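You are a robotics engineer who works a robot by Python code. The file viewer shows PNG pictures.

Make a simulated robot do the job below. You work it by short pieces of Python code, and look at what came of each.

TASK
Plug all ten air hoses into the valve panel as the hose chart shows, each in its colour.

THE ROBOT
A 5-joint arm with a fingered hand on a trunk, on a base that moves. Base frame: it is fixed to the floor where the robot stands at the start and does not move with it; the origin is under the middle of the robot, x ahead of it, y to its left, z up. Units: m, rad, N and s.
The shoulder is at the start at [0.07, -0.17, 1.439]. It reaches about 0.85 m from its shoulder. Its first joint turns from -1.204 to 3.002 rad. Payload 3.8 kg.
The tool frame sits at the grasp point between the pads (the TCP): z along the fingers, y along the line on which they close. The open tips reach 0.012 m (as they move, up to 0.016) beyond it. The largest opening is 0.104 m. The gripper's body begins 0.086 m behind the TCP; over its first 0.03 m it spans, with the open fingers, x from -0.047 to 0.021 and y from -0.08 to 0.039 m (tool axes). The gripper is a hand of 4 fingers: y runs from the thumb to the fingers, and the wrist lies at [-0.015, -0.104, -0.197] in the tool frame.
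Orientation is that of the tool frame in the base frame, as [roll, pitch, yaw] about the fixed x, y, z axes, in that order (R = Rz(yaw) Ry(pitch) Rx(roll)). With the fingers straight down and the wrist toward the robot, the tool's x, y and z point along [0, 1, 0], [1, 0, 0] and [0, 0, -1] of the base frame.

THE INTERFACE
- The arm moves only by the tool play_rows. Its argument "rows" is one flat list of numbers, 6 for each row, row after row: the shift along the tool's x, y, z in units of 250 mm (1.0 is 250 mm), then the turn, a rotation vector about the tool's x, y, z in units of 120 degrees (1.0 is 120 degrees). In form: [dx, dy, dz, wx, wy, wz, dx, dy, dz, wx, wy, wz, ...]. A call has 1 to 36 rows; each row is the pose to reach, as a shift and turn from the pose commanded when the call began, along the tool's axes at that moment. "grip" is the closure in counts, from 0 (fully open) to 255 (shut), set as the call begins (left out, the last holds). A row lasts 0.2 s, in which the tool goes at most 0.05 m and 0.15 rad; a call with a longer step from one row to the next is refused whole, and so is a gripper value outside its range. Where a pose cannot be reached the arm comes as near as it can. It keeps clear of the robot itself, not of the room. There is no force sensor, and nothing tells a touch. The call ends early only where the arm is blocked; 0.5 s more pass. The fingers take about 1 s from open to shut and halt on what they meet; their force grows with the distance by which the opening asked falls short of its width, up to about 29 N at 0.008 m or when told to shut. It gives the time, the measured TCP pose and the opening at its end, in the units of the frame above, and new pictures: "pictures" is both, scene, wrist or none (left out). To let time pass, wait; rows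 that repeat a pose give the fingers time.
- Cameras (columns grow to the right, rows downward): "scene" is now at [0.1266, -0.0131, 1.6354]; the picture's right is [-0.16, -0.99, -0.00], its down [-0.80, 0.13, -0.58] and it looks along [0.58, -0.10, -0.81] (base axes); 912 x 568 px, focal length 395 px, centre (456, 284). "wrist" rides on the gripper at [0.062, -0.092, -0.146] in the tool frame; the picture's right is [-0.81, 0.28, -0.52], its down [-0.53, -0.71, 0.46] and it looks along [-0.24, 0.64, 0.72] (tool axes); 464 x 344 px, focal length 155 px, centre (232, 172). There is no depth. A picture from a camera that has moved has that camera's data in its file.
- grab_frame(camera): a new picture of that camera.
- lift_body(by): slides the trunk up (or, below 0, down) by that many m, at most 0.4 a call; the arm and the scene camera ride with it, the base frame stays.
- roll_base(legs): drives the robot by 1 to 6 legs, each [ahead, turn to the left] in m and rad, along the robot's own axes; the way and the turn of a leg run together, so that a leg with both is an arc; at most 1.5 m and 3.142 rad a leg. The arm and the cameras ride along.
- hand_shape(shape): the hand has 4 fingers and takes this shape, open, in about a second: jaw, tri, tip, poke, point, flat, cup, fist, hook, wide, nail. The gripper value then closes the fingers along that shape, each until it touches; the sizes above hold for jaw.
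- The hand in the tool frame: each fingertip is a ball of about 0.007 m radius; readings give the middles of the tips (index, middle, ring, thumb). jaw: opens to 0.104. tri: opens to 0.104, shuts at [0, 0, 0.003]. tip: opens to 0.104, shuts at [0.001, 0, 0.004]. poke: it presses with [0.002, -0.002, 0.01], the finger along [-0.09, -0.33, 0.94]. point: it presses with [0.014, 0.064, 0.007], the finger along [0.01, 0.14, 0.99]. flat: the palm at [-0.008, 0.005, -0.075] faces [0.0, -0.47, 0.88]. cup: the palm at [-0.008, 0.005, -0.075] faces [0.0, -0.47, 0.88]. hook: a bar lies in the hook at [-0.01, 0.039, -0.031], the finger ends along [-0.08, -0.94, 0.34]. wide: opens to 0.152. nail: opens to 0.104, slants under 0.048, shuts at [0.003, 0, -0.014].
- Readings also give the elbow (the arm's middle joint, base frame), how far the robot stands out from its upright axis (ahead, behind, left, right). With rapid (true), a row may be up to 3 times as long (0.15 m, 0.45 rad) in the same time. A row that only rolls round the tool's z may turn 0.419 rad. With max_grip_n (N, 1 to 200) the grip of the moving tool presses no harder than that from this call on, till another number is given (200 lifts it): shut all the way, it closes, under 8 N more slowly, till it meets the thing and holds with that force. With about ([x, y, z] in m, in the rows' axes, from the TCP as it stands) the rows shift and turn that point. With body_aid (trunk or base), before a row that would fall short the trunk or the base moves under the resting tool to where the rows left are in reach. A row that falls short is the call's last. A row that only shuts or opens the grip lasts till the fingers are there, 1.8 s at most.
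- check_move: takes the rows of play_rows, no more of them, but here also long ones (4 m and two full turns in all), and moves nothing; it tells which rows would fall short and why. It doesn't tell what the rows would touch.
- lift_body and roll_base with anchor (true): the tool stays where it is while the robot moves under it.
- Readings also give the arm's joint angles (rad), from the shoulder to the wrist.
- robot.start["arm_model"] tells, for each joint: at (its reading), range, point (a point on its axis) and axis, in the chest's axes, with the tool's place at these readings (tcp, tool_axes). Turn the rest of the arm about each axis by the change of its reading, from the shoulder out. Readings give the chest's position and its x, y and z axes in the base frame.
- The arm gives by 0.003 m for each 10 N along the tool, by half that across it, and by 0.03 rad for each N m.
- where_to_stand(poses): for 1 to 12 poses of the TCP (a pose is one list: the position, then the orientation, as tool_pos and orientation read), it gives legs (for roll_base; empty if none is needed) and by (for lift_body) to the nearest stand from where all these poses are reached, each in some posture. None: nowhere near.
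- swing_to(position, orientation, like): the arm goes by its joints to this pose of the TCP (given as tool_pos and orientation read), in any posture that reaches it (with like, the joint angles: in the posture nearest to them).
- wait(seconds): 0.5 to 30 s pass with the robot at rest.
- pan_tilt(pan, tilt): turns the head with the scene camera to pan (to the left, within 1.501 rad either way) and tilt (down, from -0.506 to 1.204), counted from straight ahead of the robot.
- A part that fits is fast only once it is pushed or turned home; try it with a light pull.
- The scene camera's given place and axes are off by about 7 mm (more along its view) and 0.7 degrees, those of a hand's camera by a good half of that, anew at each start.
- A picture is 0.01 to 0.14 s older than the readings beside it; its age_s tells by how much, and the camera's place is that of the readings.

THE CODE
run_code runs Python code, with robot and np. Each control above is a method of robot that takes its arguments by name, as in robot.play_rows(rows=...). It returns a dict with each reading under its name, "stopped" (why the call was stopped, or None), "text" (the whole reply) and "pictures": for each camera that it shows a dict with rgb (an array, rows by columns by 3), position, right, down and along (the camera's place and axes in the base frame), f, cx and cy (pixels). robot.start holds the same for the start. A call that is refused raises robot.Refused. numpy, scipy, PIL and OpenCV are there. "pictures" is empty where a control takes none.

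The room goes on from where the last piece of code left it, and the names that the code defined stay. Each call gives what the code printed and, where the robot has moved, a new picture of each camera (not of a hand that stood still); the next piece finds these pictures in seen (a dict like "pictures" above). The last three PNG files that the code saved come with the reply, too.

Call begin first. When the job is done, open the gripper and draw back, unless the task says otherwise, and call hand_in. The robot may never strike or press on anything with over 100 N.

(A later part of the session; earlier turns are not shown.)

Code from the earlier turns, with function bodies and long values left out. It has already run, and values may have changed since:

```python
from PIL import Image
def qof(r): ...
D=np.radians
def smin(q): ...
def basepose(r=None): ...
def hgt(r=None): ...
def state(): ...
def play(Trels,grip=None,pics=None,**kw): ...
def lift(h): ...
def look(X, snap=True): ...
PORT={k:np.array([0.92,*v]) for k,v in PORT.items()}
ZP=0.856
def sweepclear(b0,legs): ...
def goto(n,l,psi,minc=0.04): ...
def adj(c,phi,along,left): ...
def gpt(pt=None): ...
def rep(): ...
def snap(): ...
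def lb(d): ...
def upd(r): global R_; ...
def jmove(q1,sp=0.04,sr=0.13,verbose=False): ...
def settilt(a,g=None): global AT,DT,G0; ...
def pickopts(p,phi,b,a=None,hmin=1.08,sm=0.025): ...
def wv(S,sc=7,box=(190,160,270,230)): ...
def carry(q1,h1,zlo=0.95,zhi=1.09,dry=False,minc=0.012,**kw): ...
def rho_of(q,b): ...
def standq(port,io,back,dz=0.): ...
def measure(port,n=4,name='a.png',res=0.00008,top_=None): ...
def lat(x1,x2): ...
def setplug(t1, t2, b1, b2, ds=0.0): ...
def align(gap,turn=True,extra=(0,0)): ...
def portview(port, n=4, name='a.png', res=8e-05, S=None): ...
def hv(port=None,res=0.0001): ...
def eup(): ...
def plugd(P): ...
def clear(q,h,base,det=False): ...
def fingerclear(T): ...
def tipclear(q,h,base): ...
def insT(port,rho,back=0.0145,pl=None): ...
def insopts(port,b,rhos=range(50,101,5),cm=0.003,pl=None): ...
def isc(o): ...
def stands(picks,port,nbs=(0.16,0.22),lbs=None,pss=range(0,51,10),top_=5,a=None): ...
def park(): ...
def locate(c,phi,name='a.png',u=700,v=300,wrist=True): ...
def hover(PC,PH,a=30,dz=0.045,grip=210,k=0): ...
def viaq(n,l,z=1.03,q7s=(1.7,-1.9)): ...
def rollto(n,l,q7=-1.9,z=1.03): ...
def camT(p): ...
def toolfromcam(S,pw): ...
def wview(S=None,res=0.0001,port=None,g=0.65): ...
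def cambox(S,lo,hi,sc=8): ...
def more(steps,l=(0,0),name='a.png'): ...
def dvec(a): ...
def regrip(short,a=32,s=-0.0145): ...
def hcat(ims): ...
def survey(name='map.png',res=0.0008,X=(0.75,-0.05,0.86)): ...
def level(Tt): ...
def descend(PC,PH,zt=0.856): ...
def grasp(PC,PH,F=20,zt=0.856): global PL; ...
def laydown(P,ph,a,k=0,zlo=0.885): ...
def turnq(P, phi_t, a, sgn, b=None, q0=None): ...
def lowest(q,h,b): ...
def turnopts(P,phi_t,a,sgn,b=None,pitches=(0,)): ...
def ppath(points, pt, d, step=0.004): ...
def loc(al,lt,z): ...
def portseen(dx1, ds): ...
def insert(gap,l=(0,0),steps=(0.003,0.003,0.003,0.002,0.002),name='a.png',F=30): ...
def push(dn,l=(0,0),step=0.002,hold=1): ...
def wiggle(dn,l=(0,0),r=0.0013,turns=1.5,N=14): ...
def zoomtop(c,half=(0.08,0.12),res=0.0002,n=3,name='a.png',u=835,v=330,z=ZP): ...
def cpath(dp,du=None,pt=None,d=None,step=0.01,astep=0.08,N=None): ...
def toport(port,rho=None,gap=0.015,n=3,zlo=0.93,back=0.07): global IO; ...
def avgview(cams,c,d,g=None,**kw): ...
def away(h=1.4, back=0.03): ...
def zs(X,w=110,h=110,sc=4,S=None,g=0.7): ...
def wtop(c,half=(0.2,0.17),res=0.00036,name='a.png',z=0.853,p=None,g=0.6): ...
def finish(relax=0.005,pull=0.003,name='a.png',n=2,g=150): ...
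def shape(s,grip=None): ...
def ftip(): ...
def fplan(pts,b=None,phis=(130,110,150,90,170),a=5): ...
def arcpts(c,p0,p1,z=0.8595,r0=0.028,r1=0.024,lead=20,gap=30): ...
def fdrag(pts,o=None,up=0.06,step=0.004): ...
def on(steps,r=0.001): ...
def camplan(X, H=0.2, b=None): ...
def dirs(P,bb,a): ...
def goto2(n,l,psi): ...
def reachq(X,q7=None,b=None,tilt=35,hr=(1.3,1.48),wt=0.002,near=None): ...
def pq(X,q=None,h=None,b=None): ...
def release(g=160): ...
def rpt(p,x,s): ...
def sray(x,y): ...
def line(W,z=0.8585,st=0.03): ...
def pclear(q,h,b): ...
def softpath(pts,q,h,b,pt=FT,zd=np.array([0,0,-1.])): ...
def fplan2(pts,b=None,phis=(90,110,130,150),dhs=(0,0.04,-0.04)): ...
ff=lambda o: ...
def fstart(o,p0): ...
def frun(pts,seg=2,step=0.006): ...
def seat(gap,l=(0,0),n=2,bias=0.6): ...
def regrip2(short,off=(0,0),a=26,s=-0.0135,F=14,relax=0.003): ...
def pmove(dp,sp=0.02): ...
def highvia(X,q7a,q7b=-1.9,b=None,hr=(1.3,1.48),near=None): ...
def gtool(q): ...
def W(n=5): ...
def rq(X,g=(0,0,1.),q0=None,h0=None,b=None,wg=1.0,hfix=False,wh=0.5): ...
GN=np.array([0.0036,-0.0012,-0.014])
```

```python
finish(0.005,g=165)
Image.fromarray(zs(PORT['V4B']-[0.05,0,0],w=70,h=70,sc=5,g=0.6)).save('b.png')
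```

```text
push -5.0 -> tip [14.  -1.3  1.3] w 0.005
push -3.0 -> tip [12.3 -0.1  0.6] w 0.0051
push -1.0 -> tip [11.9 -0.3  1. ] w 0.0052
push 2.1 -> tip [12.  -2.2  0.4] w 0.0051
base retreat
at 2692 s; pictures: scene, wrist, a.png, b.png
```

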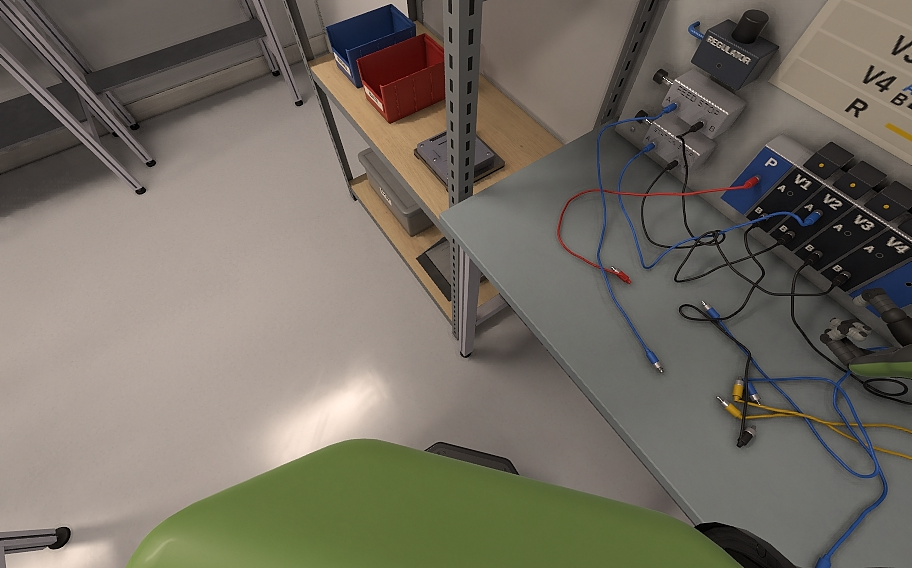

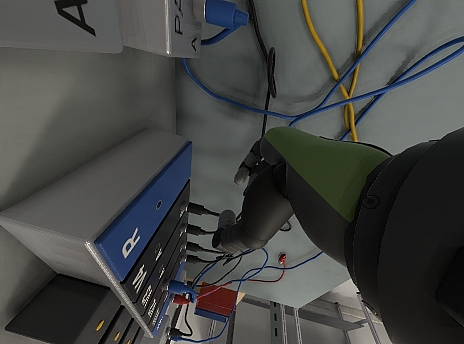

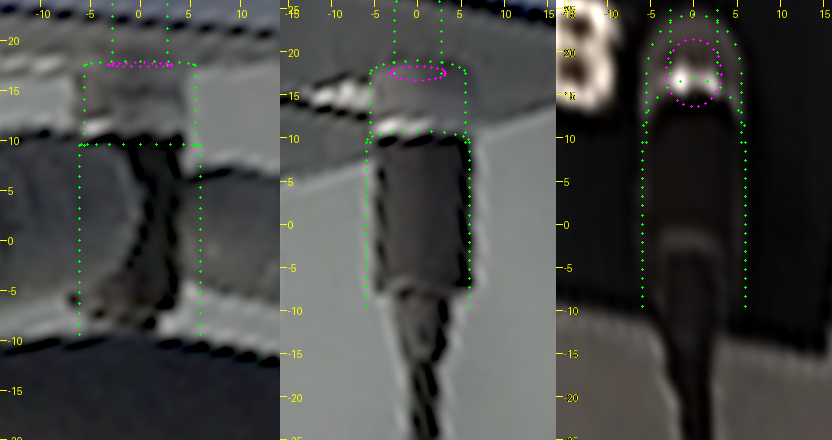

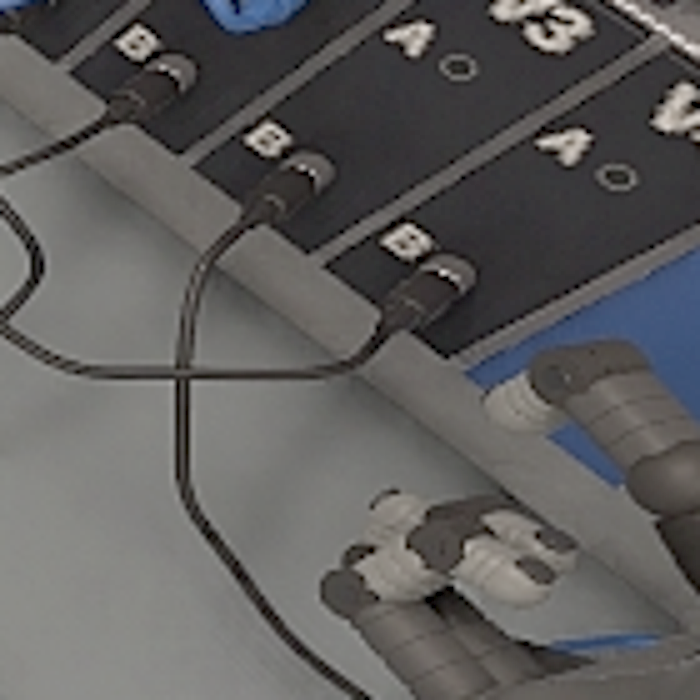

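```python
pmove([-0.03,0,0.015]);lift(1.45);play([np.eye(4)],grip=210);rollto(0.68,-0.15,q7=1.4,z=1.1);print(park());lift(1.47)
b=basepose();goto2(b[0],b[1],15)
S,ps=survey('a.png',X=(0.66,-0.2,0.86))
```

```text
via [-1.05  2.1   2.1  -0.2   0.  ] h 1.47 [ 0.6795 -0.1489  1.0837] tilt 26
True
t=2712 base n 0.183 l -0.168 psi 15.6 h 1.468 q [-0.702  1.302  2.098 -0.297  1.408] tcp [ 0.6553 -0.3665  1.0835] w 0.0182 out [0.45, 0.272, 0.309, 0.571]
at 2713 s; pictures: scene, wrist, a.png
```

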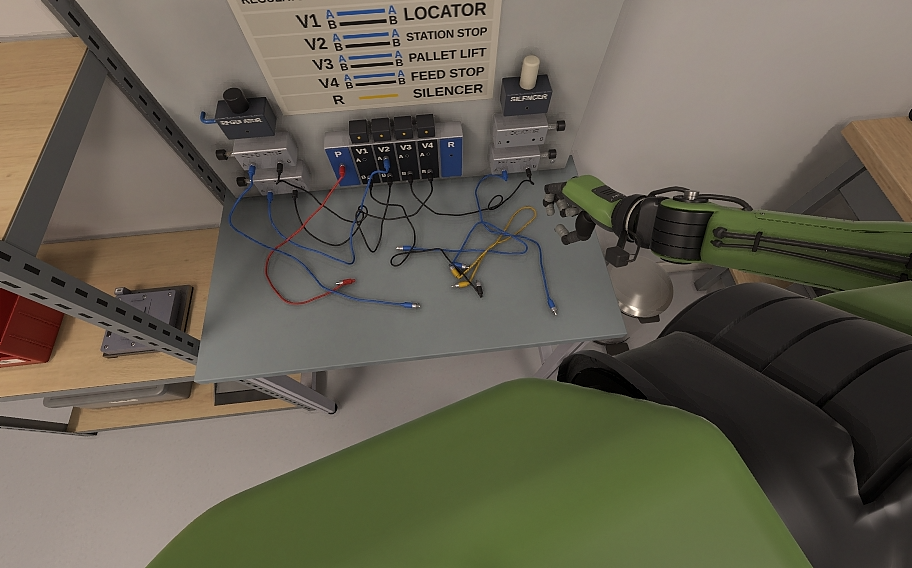

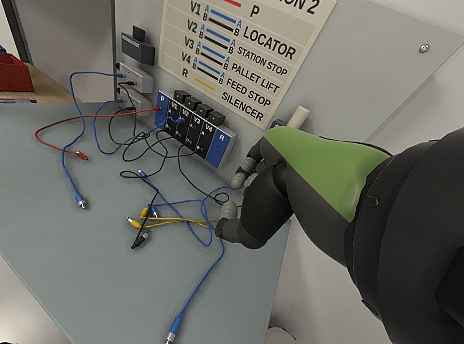

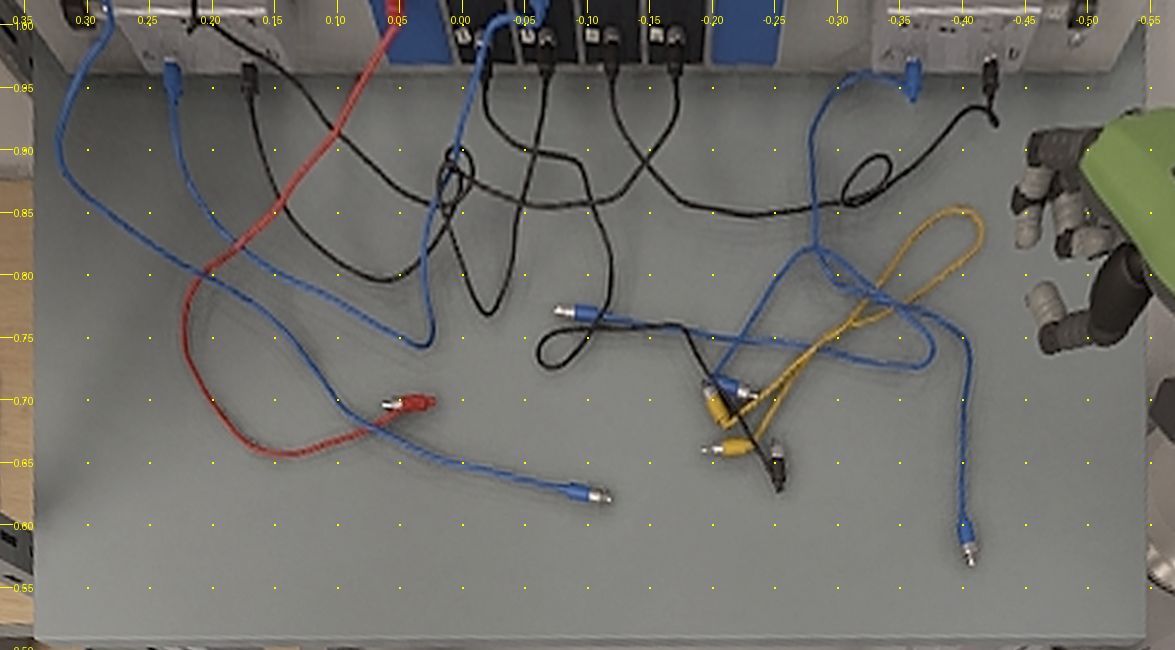

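```python
settilt(10,GN)
for bb in [(0.18,-0.32,D(15)),(0.18,-0.36,D(20)),(0.18,-0.36,D(30)),(0.18,-0.40,D(25)),(0.14,-0.34,D(20))]:
    print(np.round(bb,2),dirs((0.59,-0.403),bb,10)[-3:],dirs((0.575,-0.22),(bb[0],bb[1],D(48)),10),round(sweepclear(bb,[[0,0.01]]),3))
settilt(30,GN)
for bb in [(0.22,-0.05,D(35)),(0.22,0.0,D(30)),(0.22,-0.05,D(42)),(0.22,0.05,D(30))]:
    I=insopts('V3A',bb,range(50,101,5))
    print(np.round(bb,2),[(o['rho'],round(o['vis'],1),round(o['fc'],3),round(float(o['c']),3)) for o in I]);print('   ',dirs((0.575,-0.22),bb,30),dirs((0.575,-0.22),(bb[0]-0.03,bb[1]-0.01,D(15)),30))
```

```text
[ 0.18 -0.32  0.26] [140, 150] [-120, 110, 160, 170, 180, 190, 200, 210, 220, 230] 0.234
[ 0.18 -0.36  0.35] [150, 160] [170, 180, 190, 200] 0.23
[ 0.18 -0.36  0.52] [200, 210, 220] [170, 180, 190, 200] 0.189
[ 0.18 -0.4   0.44] [160] [] 0.217
[ 0.14 -0.34  0.35] [140, 150, 160] [140, 150, 160, 170, 180, 190, 200, 210, 220, 230] 0.234
[ 0.22 -0.05  0.61] [(60, -6.1, 0.014, 0.026), (65, -4.0, 0.011, 0.026), (70, 0.5, 0.008, 0.024), (75, 5.5, 0.006, 0.023), (80, 10.7, 0.006, 0.022), (85, 11.0, 0.007, 0.021), (90, 11.3, 0.004, 0.021), (95, 11.6, -0.0, 0.02)]
    [100, 110, 120] [80, 90, 100, 110, 120, 130, 140, 150, 160, 170, 180, 190]
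[0.22 0.   0.52] [(60, -4.6, 0.014, 0.026), (65, -1.1, 0.011, 0.026), (70, 3.4, 0.008, 0.024), (75, 8.1, 0.006, 0.023), (80, 11.3, 0.006, 0.022), (85, 11.7, 0.007, 0.021), (90, 12.1, 0.004, 0.021), (95, 12.5, -0.0, 0.02), (100, 12.9, -0.002, 0.016)]
    [100, 110, 120] [70, 80, 90, 100, 110, 120, 130, 140, 150, 160, 170]
[ 0.22 -0.05  0.73] [(60, -4.6, 0.014, 0.026), (65, 0.7, 0.011, 0.026), (70, 6.2, 0.008, 0.024), (75, 7.9, 0.006, 0.023), (80, 8.0, 0.006, 0.022), (85, 8.2, 0.007, 0.021), (90, 8.3, 0.004, 0.021), (95, 8.5, -0.0, 0.02)]
    [110, 120] [80, 90, 100, 110, 120, 130, 140, 150, 160, 170, 180, 190]
[0.22 0.05 0.52] [(60, -0.5, 0.014, 0.026), (65, 3.5, 0.011, 0.026), (70, 7.8, 0.008, 0.024), (75, 9.7, 0.006, 0.023), (80, 10.1, 0.006, 0.022), (85, 10.4, 0.007, 0.021), (90, 10.8, 0.004, 0.021), (95, 11.1, -0.0, 0.02), (100, 11.5, -0.002, 0.016)]
    [100, 110, 120] [70, 80, 90, 100, 110, 120, 130, 140, 150]
at 2713 s; pictures: none, as the robot has not moved
```

```python
def scan(P,ph,a,ns=(0.2,),ls=(0,),pss=range(-30,61,5)):
    out=[]
    for n_ in ns:
        for l_ in ls:
            r=[(ps_,o[0]) for ps_ in pss for o in [pickopts(np.array([P[0],P[1],ZP+0.002]),D(ph),(n_,l_,D(ps_)),D(a))] if o and sweepclear((n_,l_,D(ps_)),[[0,0.002]])>-9]
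            print('n %.2f l %.2f'%(n_,l_),[(p,round(o['m'],2),round(float(o['s']),3)) for p,o in r])
scan((0.59,-0.403),192,30,ns=(0.16,0.22),ls=(-0.05,-0.12,-0.2,-0.28))
```

```text
n 0.16 l -0.05 []
n 0.16 l -0.12 []
n 0.16 l -0.20 [(15, 0.14, 0.09)]
n 0.16 l -0.28 [(25, 0.14, 0.106)]
n 0.22 l -0.05 []
n 0.22 l -0.12 []
n 0.22 l -0.20 [(10, 0.1, 0.091)]
n 0.22 l -0.28 [(20, 0.18, 0.1)]
at 2713 s; pictures: none, as the robot has not moved
```

```python
b=basepose();locate((0.59,-0.403),192,u=640,v=300)
for ph in (185,188,192): scan((0.59,-0.403),ph,30,ns=(b[0],),ls=(b[1],),pss=range(2,20,2))
for bb in [(0.22,-0.13,D(48)),(0.22,-0.10,D(45)),(0.22,-0.07,D(42))]:
    I=insopts('V3A',bb,range(65,96,5));print(np.round(bb,2),[(o['rho'],round(o['vis'],1),round(o['m'],2),round(float(o['s']),3)) for o in I])
```

```text
n 0.18 l -0.17 [(8, 0.14, 0.067), (10, 0.16, 0.09), (12, 0.1, 0.103)]
n 0.18 l -0.17 [(8, 0.11, 0.067), (10, 0.14, 0.09)]
n 0.18 l -0.17 [(10, 0.11, 0.091)]
[ 0.22 -0.13  0.84] [(65, -4.6, 0.14, 0.104), (70, 6.9, 0.21, 0.107), (75, 8.0, 0.28, 0.108), (80, 8.1, 0.34, 0.108)]
[ 0.22 -0.1   0.79] [(65, -3.3, 0.14, 0.106), (70, 4.0, 0.21, 0.107), (75, 8.2, 0.28, 0.107), (80, 8.3, 0.34, 0.108), (85, 8.4, 0.39, 0.109)]
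[ 0.22 -0.07  0.73] [(65, -2.0, 0.15, 0.107), (70, 3.8, 0.22, 0.107), (75, 8.4, 0.28, 0.107), (80, 8.5, 0.34, 0.107), (85, 8.7, 0.39, 0.108), (90, 8.9, 0.44, 0.109), (95, 9.0, 0.49, 0.111)]
at 2715 s; pictures: scene, wrist, a.png
```

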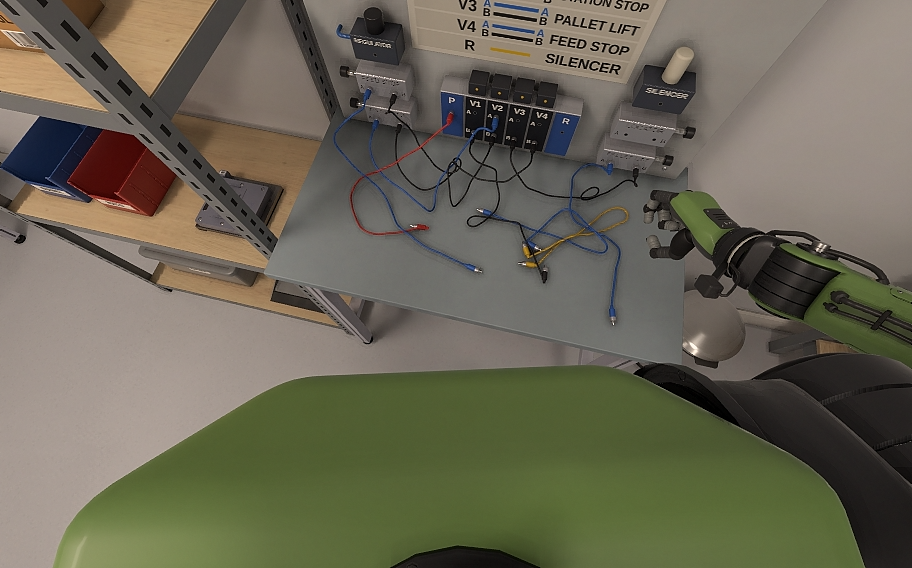

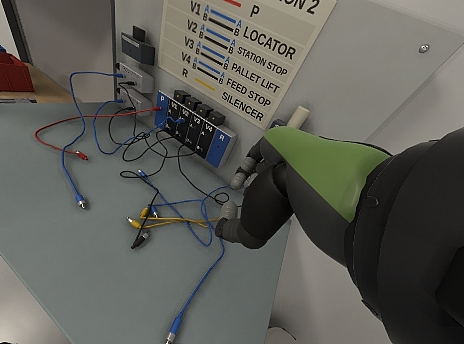

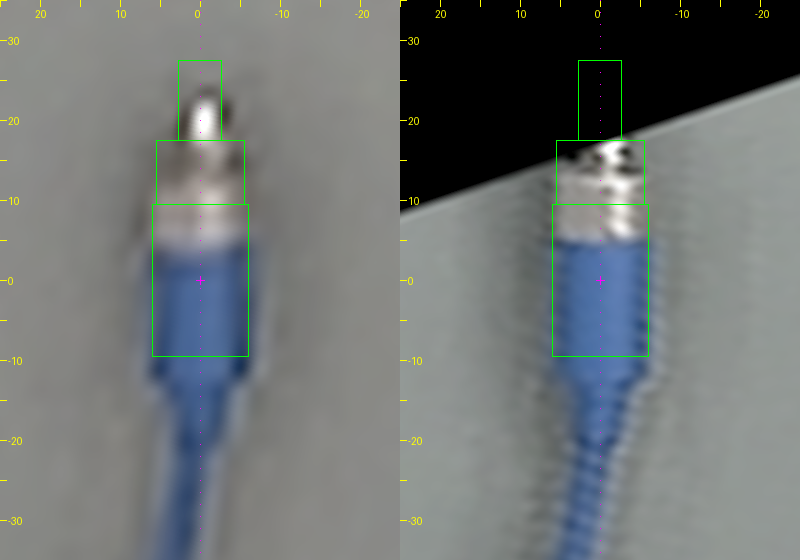

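```python
PC=adj((0.59,-0.403),192,-4.2,-0.2);PH=190
goto2(b[0],b[1],10);print(pickopts(PC,D(PH),basepose()))
hover(PC,PH,30,dz=0.04);rep();locate(PC,PH,u=640,v=300,name='b.png')
print(grasp(PC,PH,20,0.8555))
```

```text
t=2716 base n 0.182 l -0.168 psi 10.0 h 1.468 q [-0.702  1.302  2.098 -0.297  1.407] tcp [ 0.6338 -0.4112  1.0827] w 0.0182 out [0.45, 0.272, 0.309, 0.571]
[{'q': array([-1.0042,  2.4371,  1.5859,  1.1776,  1.2666]), 'h': np.float64(1.1204774279373015), 'c': 0.04152755374437535, 'm': 0.12853247207608787, 's': np.float64(0.08532191733678542)}]
q=[-1.    2.44  1.59  1.18  1.27] h=1.122 c=0.044 m=0.129 s=0.085
G [ 0.5934 -0.4024  0.8978] phi -170.0 pitch -0.0 ytilt -0.3 h 1.165 w 0.0182 tips [ 0.0025  0.0154 -0.0128  0.0017 -0.0168 -0.0149] tipz [0.8962 0.8977]
G [ 0.5948 -0.4028  0.858 ] phi -170.0 pitch -0.0 ytilt 0.1 h 1.121 w 0.0181 tips [ 0.0026  0.0164 -0.0136  0.0028 -0.0171 -0.016 ] tipz [0.8572 0.8593]
G [ 0.5951 -0.4027  0.8583] phi -170.0 pitch -0.0 ytilt 0.1 h 1.120 w 0.0099 tips [ 0.0044  0.0105 -0.0126  0.003  -0.0121 -0.0149] tipz [0.8575 0.8588]
G [ 0.5941 -0.404   0.889 ] phi -170.1 pitch 0.1 ytilt 0.1 h 1.152 w 0.0057 tips [ 0.0034  0.0088 -0.0148  0.0025 -0.0132 -0.0149] tipz [0.8896 0.8892]
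True
at 2731 s; pictures: scene, wrist, b.png, a.png
```

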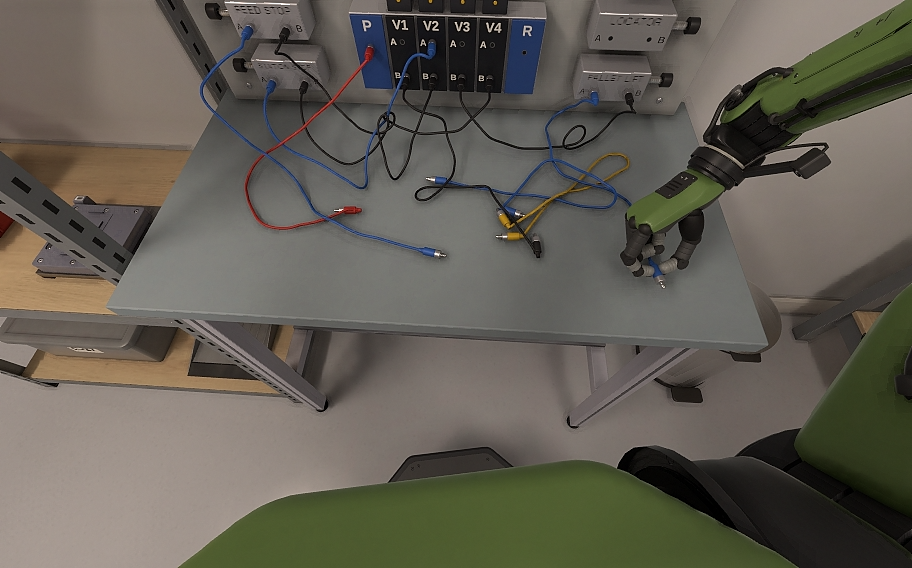

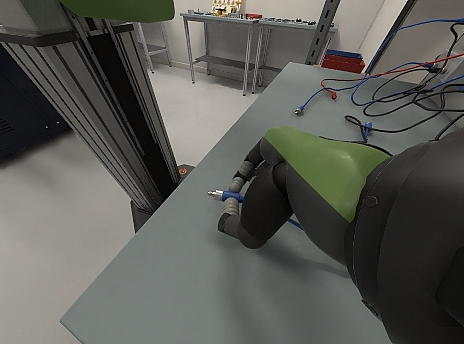

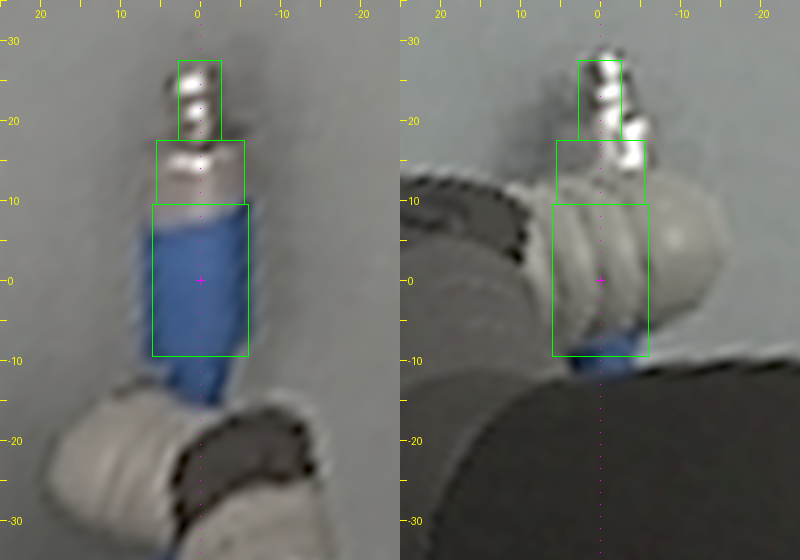

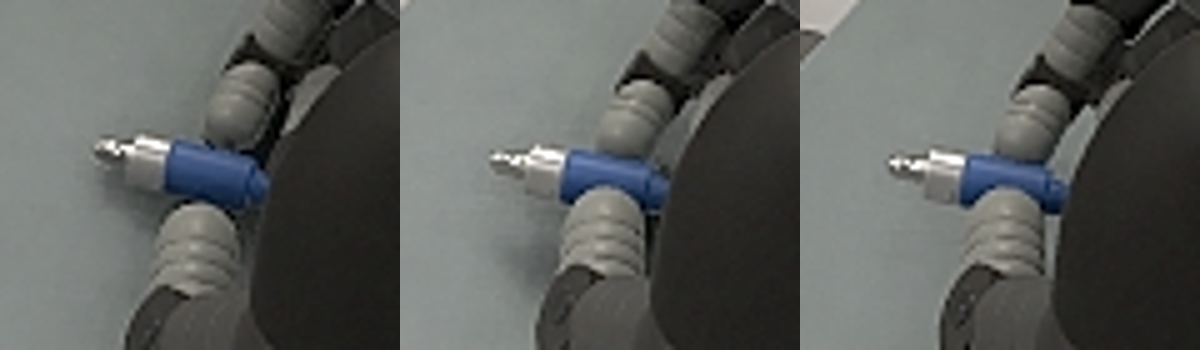

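```python
lift(hgt()+0.08)
q,h=viaq(0.74,-0.44,1.07,(qof(R_)[4],-1.9));q[4]=qof(R_)[4]
print(carry(q,h,zlo=0.95,zhi=1.12,sp=0.03,sr=0.11));rep();look((0.72,-0.35,0.92));j0=zs((0.74,-0.38,0.95),w=100,h=100,sc=3)
q[4]=-1.9;print(jmove(q,sp=0.03,sr=0.13));rep()
hcat([j0,zs((0.74,-0.38,0.95),w=100,h=100,sc=3),wv(snap(),5)]).save('a.png')
print(sweepclear(basepose(),[[0,D(38)],[0.05,0]]))
```

```text
via [-1.05  2.3   1.7   0.2   0.  ] h 1.43 [ 0.7255 -0.4581  1.07  ] tilt 22
True
G [ 0.6938 -0.4664  1.0558] phi 172.0 pitch -37.0 ytilt -16.5 h 1.424 w 0.0056 tips [ 0.0034  0.0088 -0.0148  0.0029 -0.0122 -0.0152] tipz [1.0537 1.0601]
True
G [ 0.7388 -0.4269  1.078 ] phi 7.9 pitch -8.1 ytilt -56.4 h 1.424 w 0.0055 tips [ 0.0034  0.0088 -0.0148  0.0029 -0.0122 -0.0152] tipz [1.0701 1.0877]
0.07331005809502968
at 2745 s; pictures: scene, wrist, a.png
```

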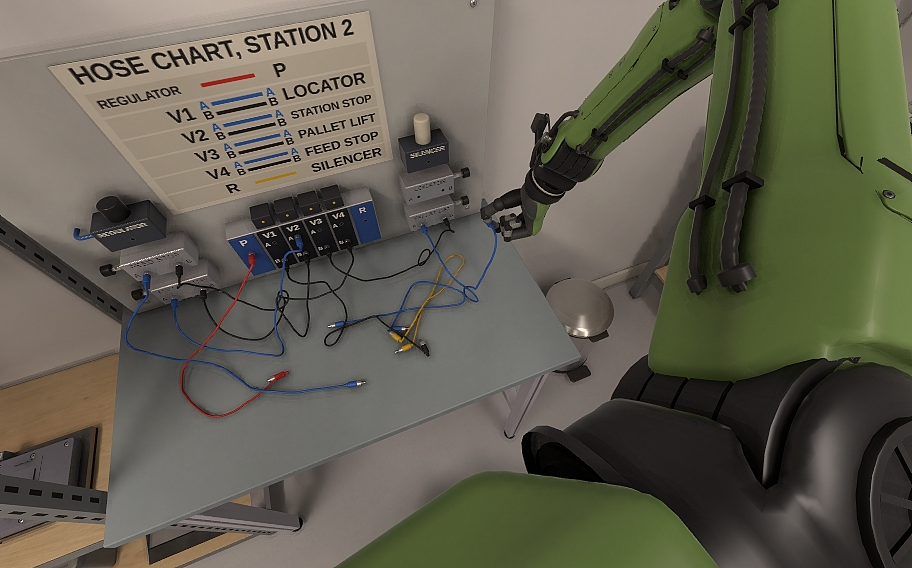

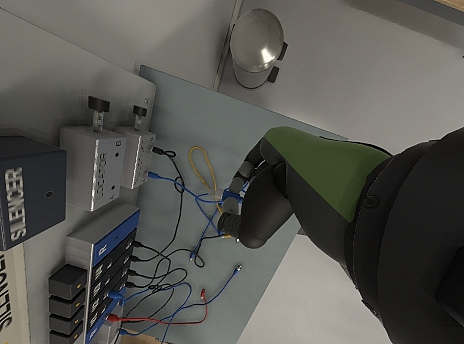

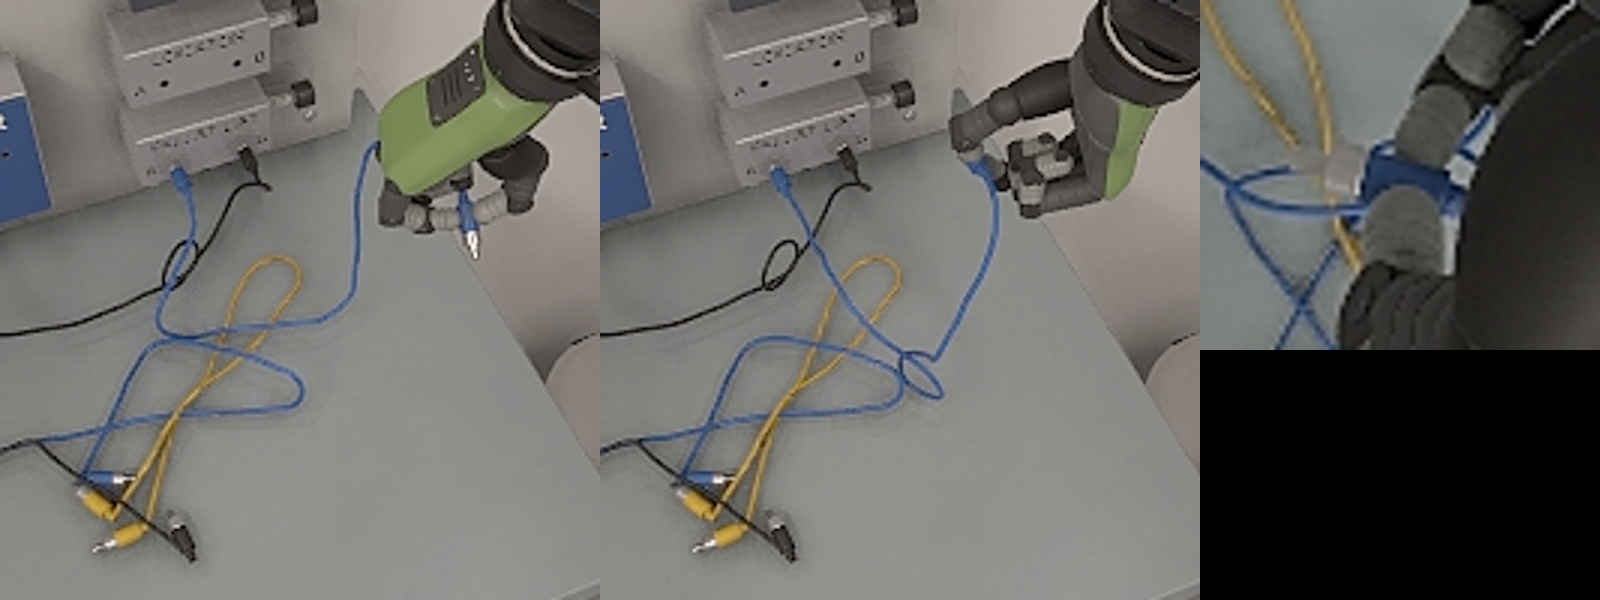

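```python
assert jmove([-1.05,1.9,1.85,0.0,-1.9],sp=0.03);lift(1.47);print(gpt())
print(sweepclear(basepose(),[[0,D(38)],[0.055,0]]));upd(robot.roll_base(legs=[[0,D(38)]]));b=basepose()
if abs(np.degrees(b[2])-47)>2: goto(b[0],b[1],47)
upd(robot.roll_base(legs=[[0.058,0]]));state();rep()
im=toport('V3A',75,gap=0.012,zlo=0.99)
```

```text
[ 0.6641 -0.4757  1.0774]
0.09896707346393421
t=2752 base n 0.222 l -0.126 psi 47.4 h 1.468 q [-1.049  1.904  1.857 -0.014 -1.892] tcp [ 0.7882 -0.0653  1.0705] w 0.0055 out [0.438, 0.272, 0.309, 0.561]
G [ 0.7908 -0.0776  1.0777] phi 25.1 pitch -8.3 ytilt -64.7 h 1.468 w 0.0055 tips [ 0.0034  0.0088 -0.0148  0.0019 -0.0127 -0.0142] tipz [1.069  1.0881]
rho=75 q=[-0.87  1.68  1.63  0.07 -1.78] h=1.354 c=0.023 fc=0.006 vis=8.039 m=0.277 s=0.108
Traceback (most recent call last):
  File "code354", line 5, in <module>
    im=toport('V3A',75,gap=0.012,zlo=0.99)
  File "code114", line 12, in toport
    qs=standq(port,IO,back,0.0)
  File "code48", line 7, in standq
    assert e<1e-4 and marg(q)>0.04,('standoff ik',e,q)
           ^^^^^^^^^^^^^^^^^^^^^^^
AssertionError: ('standoff ik', np.float64(0.02066724966687899), array([-0.3628,  0.805 ,  1.2211,  0.9713, -2.1131]))
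at 2752 s; pictures: scene, wrist
```

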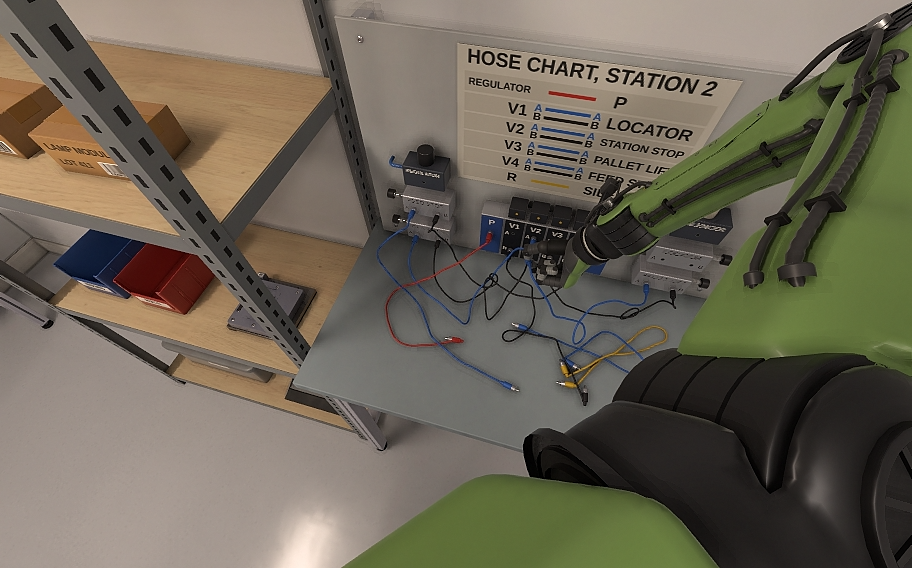

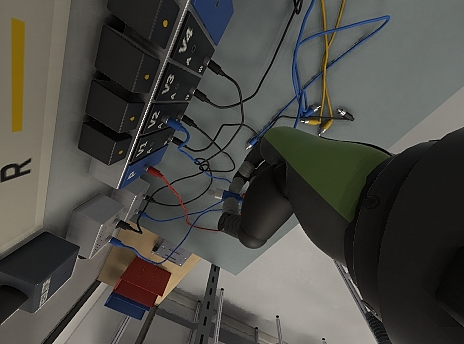

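```python
for rho in (70,75,80):
    I=insopts('V3A',basepose(),[rho])
    for back in (0.065,0.055,0.045):
        try: q=standq('V3A',I[0],back,0.0);print(rho,back,np.round(q,2),round(rho_of(q,basepose())),round(smin(q),3),round(I[0]['vis'],1))
        except Exception as e: print(rho,back,'no')
```

```text
70 0.065 [-0.48  0.96  1.35  0.72 -2.11] 120 0.125 6.1
70 0.055 [-0.61  1.16  1.51  0.44 -2.07] 104 0.121 6.1
70 0.045 [-0.74  1.4   1.63  0.18 -1.97] 88 0.112 6.1
75 0.065 no
75 0.055 [-0.46  0.98  1.33  0.73 -2.08] 120 0.126 8.0
75 0.045 [-0.6   1.18  1.5   0.45 -2.04] 104 0.121 8.0
80 0.065 no
80 0.055 no
80 0.045 [-0.48  1.04  1.37  0.67 -2.06] 116 0.126 8.2
at 2752 s; pictures: none, as the robot has not moved
```

```python
im=toport('V3A',70,gap=0.010,zlo=0.99,back=0.052)
```

```text
rho=70 q=[-0.94  1.77  1.65  0.01 -1.73] h=1.362 c=0.024 fc=0.008 vis=6.073 m=0.211 s=0.107
rho 80
tip gap 11.2 mm; port at x1 -2.5 x2 -0.8; dir [ 1.     -0.0056 -0.0026] e [-0.6608 -0.7506] [-0.988   0.1541] reg shift [-0.8 -0.5  0.3] w 0.0055
at 2765 s; pictures: scene, wrist, a.png
```

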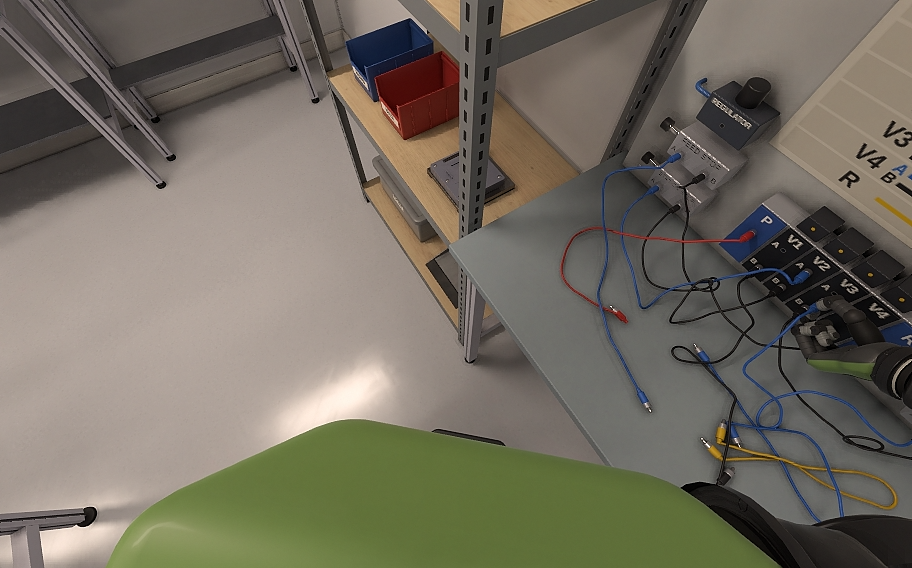

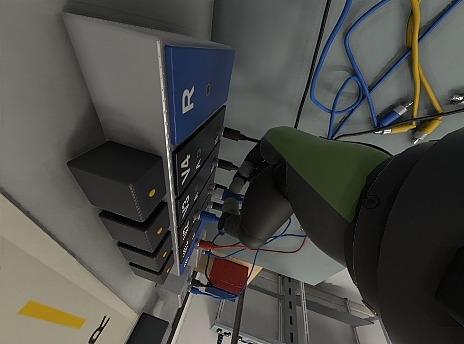

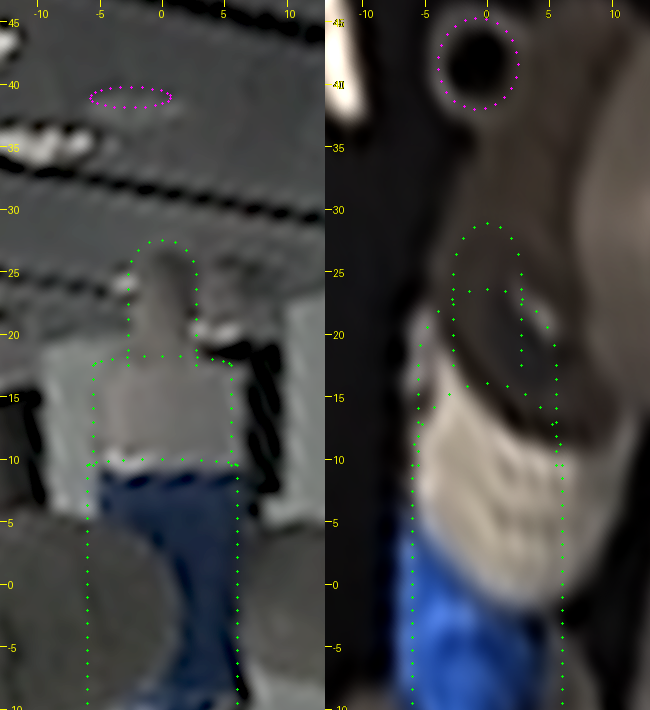

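```python
setplug(0.0,-0.7,0.8,-1.2,-0.9);portseen(0.3,-0.7);align(0.003);print('rho',rho_of(qof(R_),basepose()),clear(qof(R_),hgt(),basepose(),True));im=measure('V3A',3)
```

```text
plug in hand [ 0.0023 -0.0005 -0.0101] a 22.5 b -3.6
move [8.5 0.4 2.5]
rho 78.4836631031393 (0.0326, 'valve', 7)
tip gap 2.2 mm; port at x1 0.7 x2 0.5; dir [ 1.      0.0043 -0.002 ] e [-0.6793 -0.7339] [-0.9867  0.1627] reg shift [ 0.5 -1.6  0.8] w 0.0055
at 2769 s; pictures: scene, wrist, a.png
```

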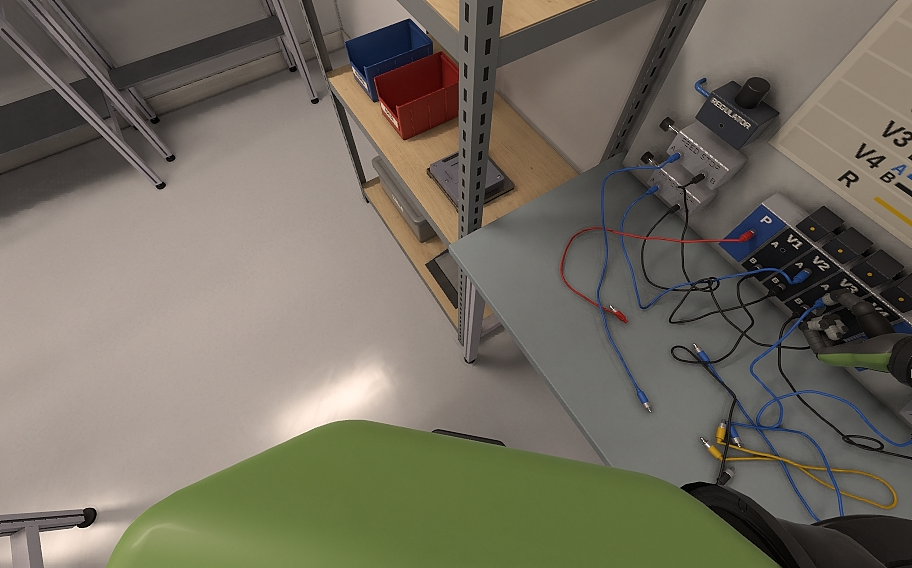

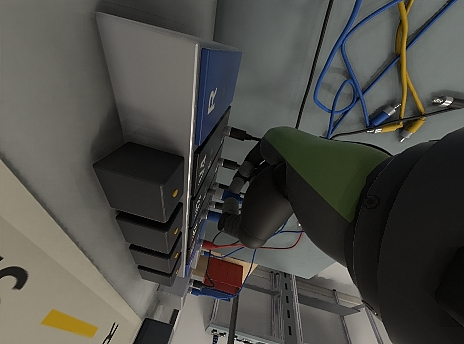

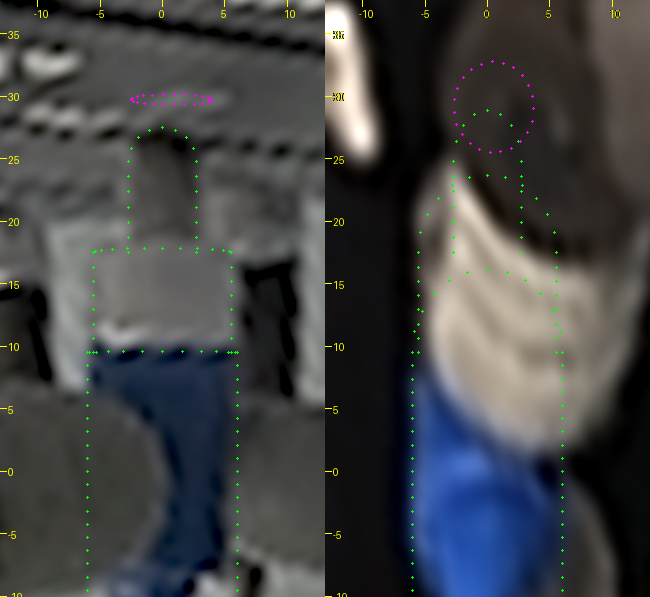

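```python
seat(0.0024,(1.3,0.5),3)
```

```text
push 2.9 -> tip [ 0.3  1.7 -0.5] w 0.0054
wiggle 3.5 -> tip [4.1 1.4 1.1] w 0.0045
wiggle 3.0 -> tip [5.  1.8 0.6] w 0.0045
wiggle 3.0 -> tip [6.5 0.6 0.7] w 0.0044
(0.0248, 'valve', 7) rho 74
at 2783 s; pictures: scene, wrist, a.png
```

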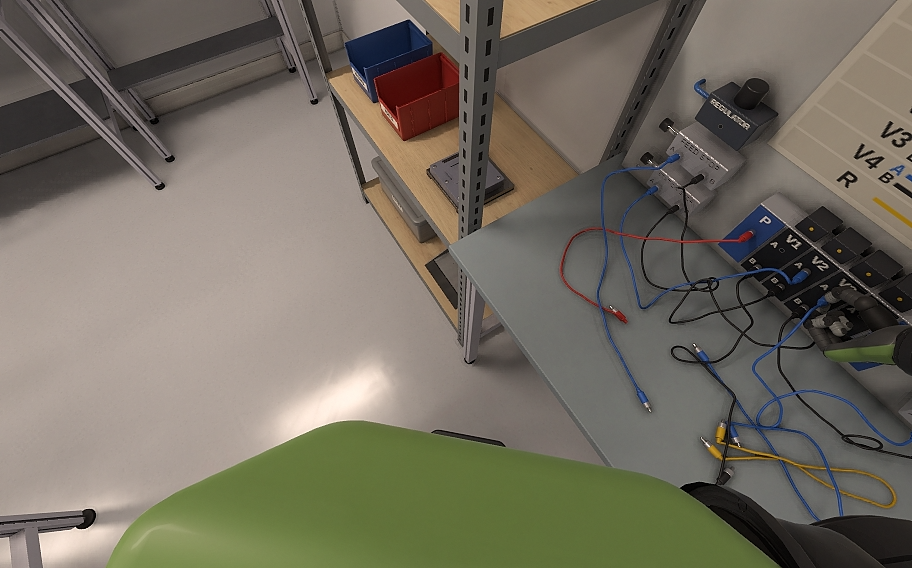

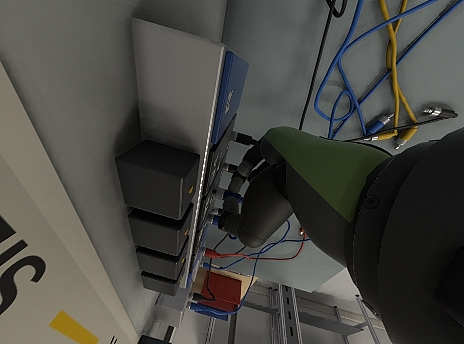

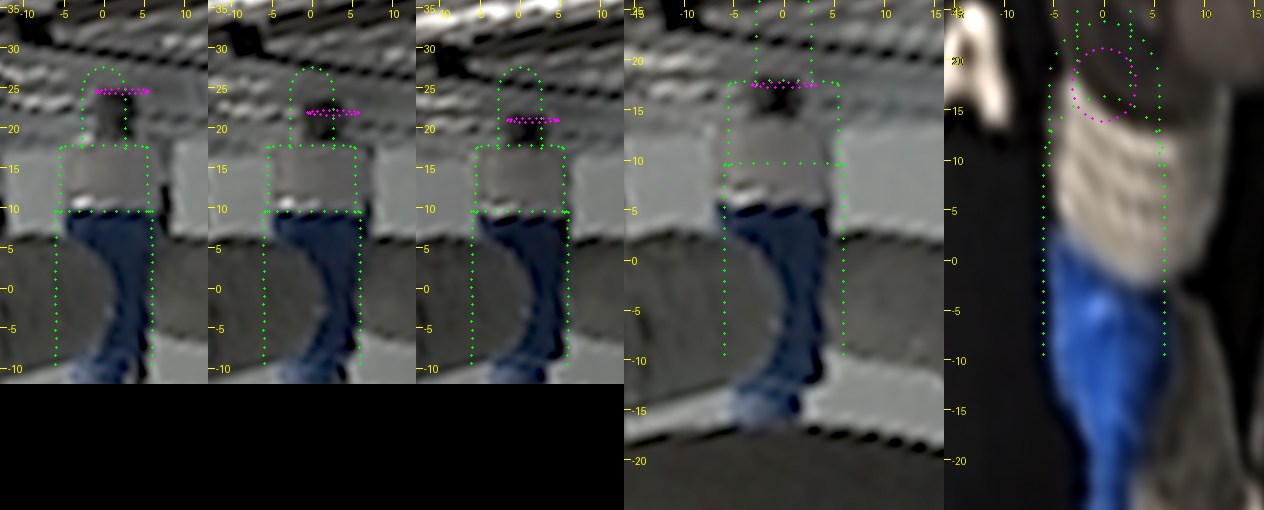

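```python
on([(3,(0.7,0)),(3,(0,0.2)),(2.5,(0,0))])
Image.fromarray(zs(PORT['V3A']-[0.05,0,0.01],w=55,h=55,sc=7,g=0.6)).save('b.png')
```

```text
wiggle 3.0 -> tip [ 6.8 -0.1  0.4] w 0.0047
wiggle 3.0 -> tip [11.8  0.   0.7] w 0.0048
wiggle 2.5 -> tip [12.3  0.   0.5] w 0.0048
(0.0205, 'valve', 7) rho 71
at 2796 s; pictures: scene, wrist, a.png, b.png
```

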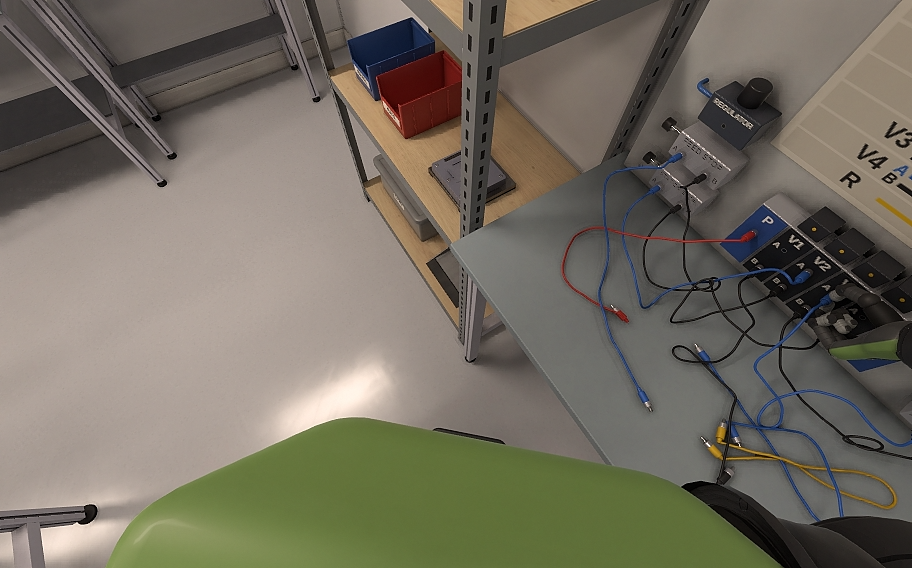

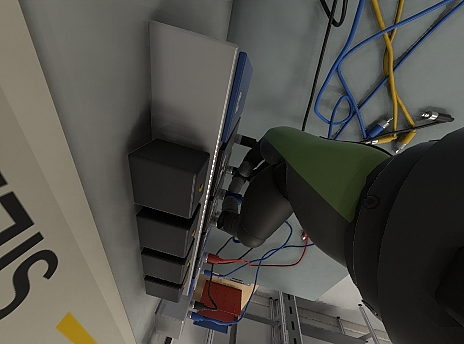

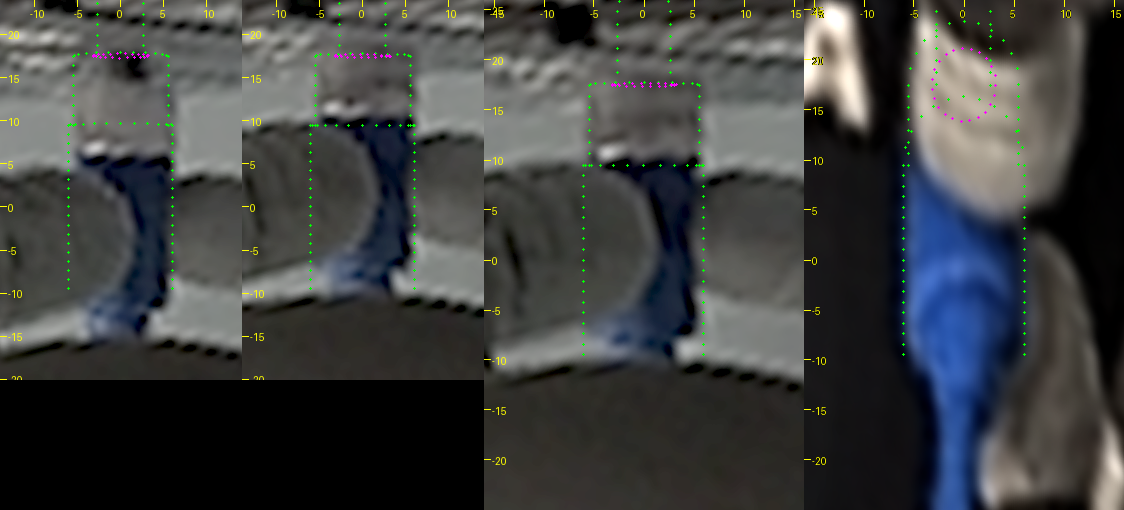

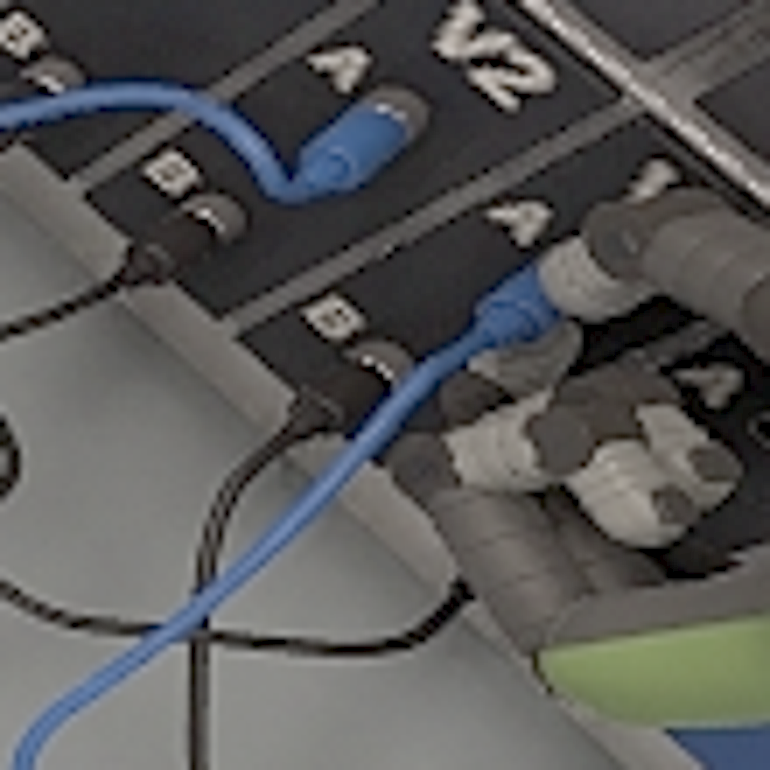

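```python
finish(0.005,g=188)
Image.fromarray(zs(PORT['V3A']-[0.05,0,0.02],w=70,h=70,sc=5,g=0.6)).save('b.png')
```

```text
push -5.0 -> tip [12.1  0.6  0.6] w 0.0047
push -3.0 -> tip [11.8 -0.5  0.5] w 0.0039
push -1.0 -> tip [12.  -1.   0.3] w 0.0038
push 2.1 -> tip [11.4 -1.   1.4] w 0.0046
base retreat
at 2807 s; pictures: scene, wrist, a.png, b.png
```

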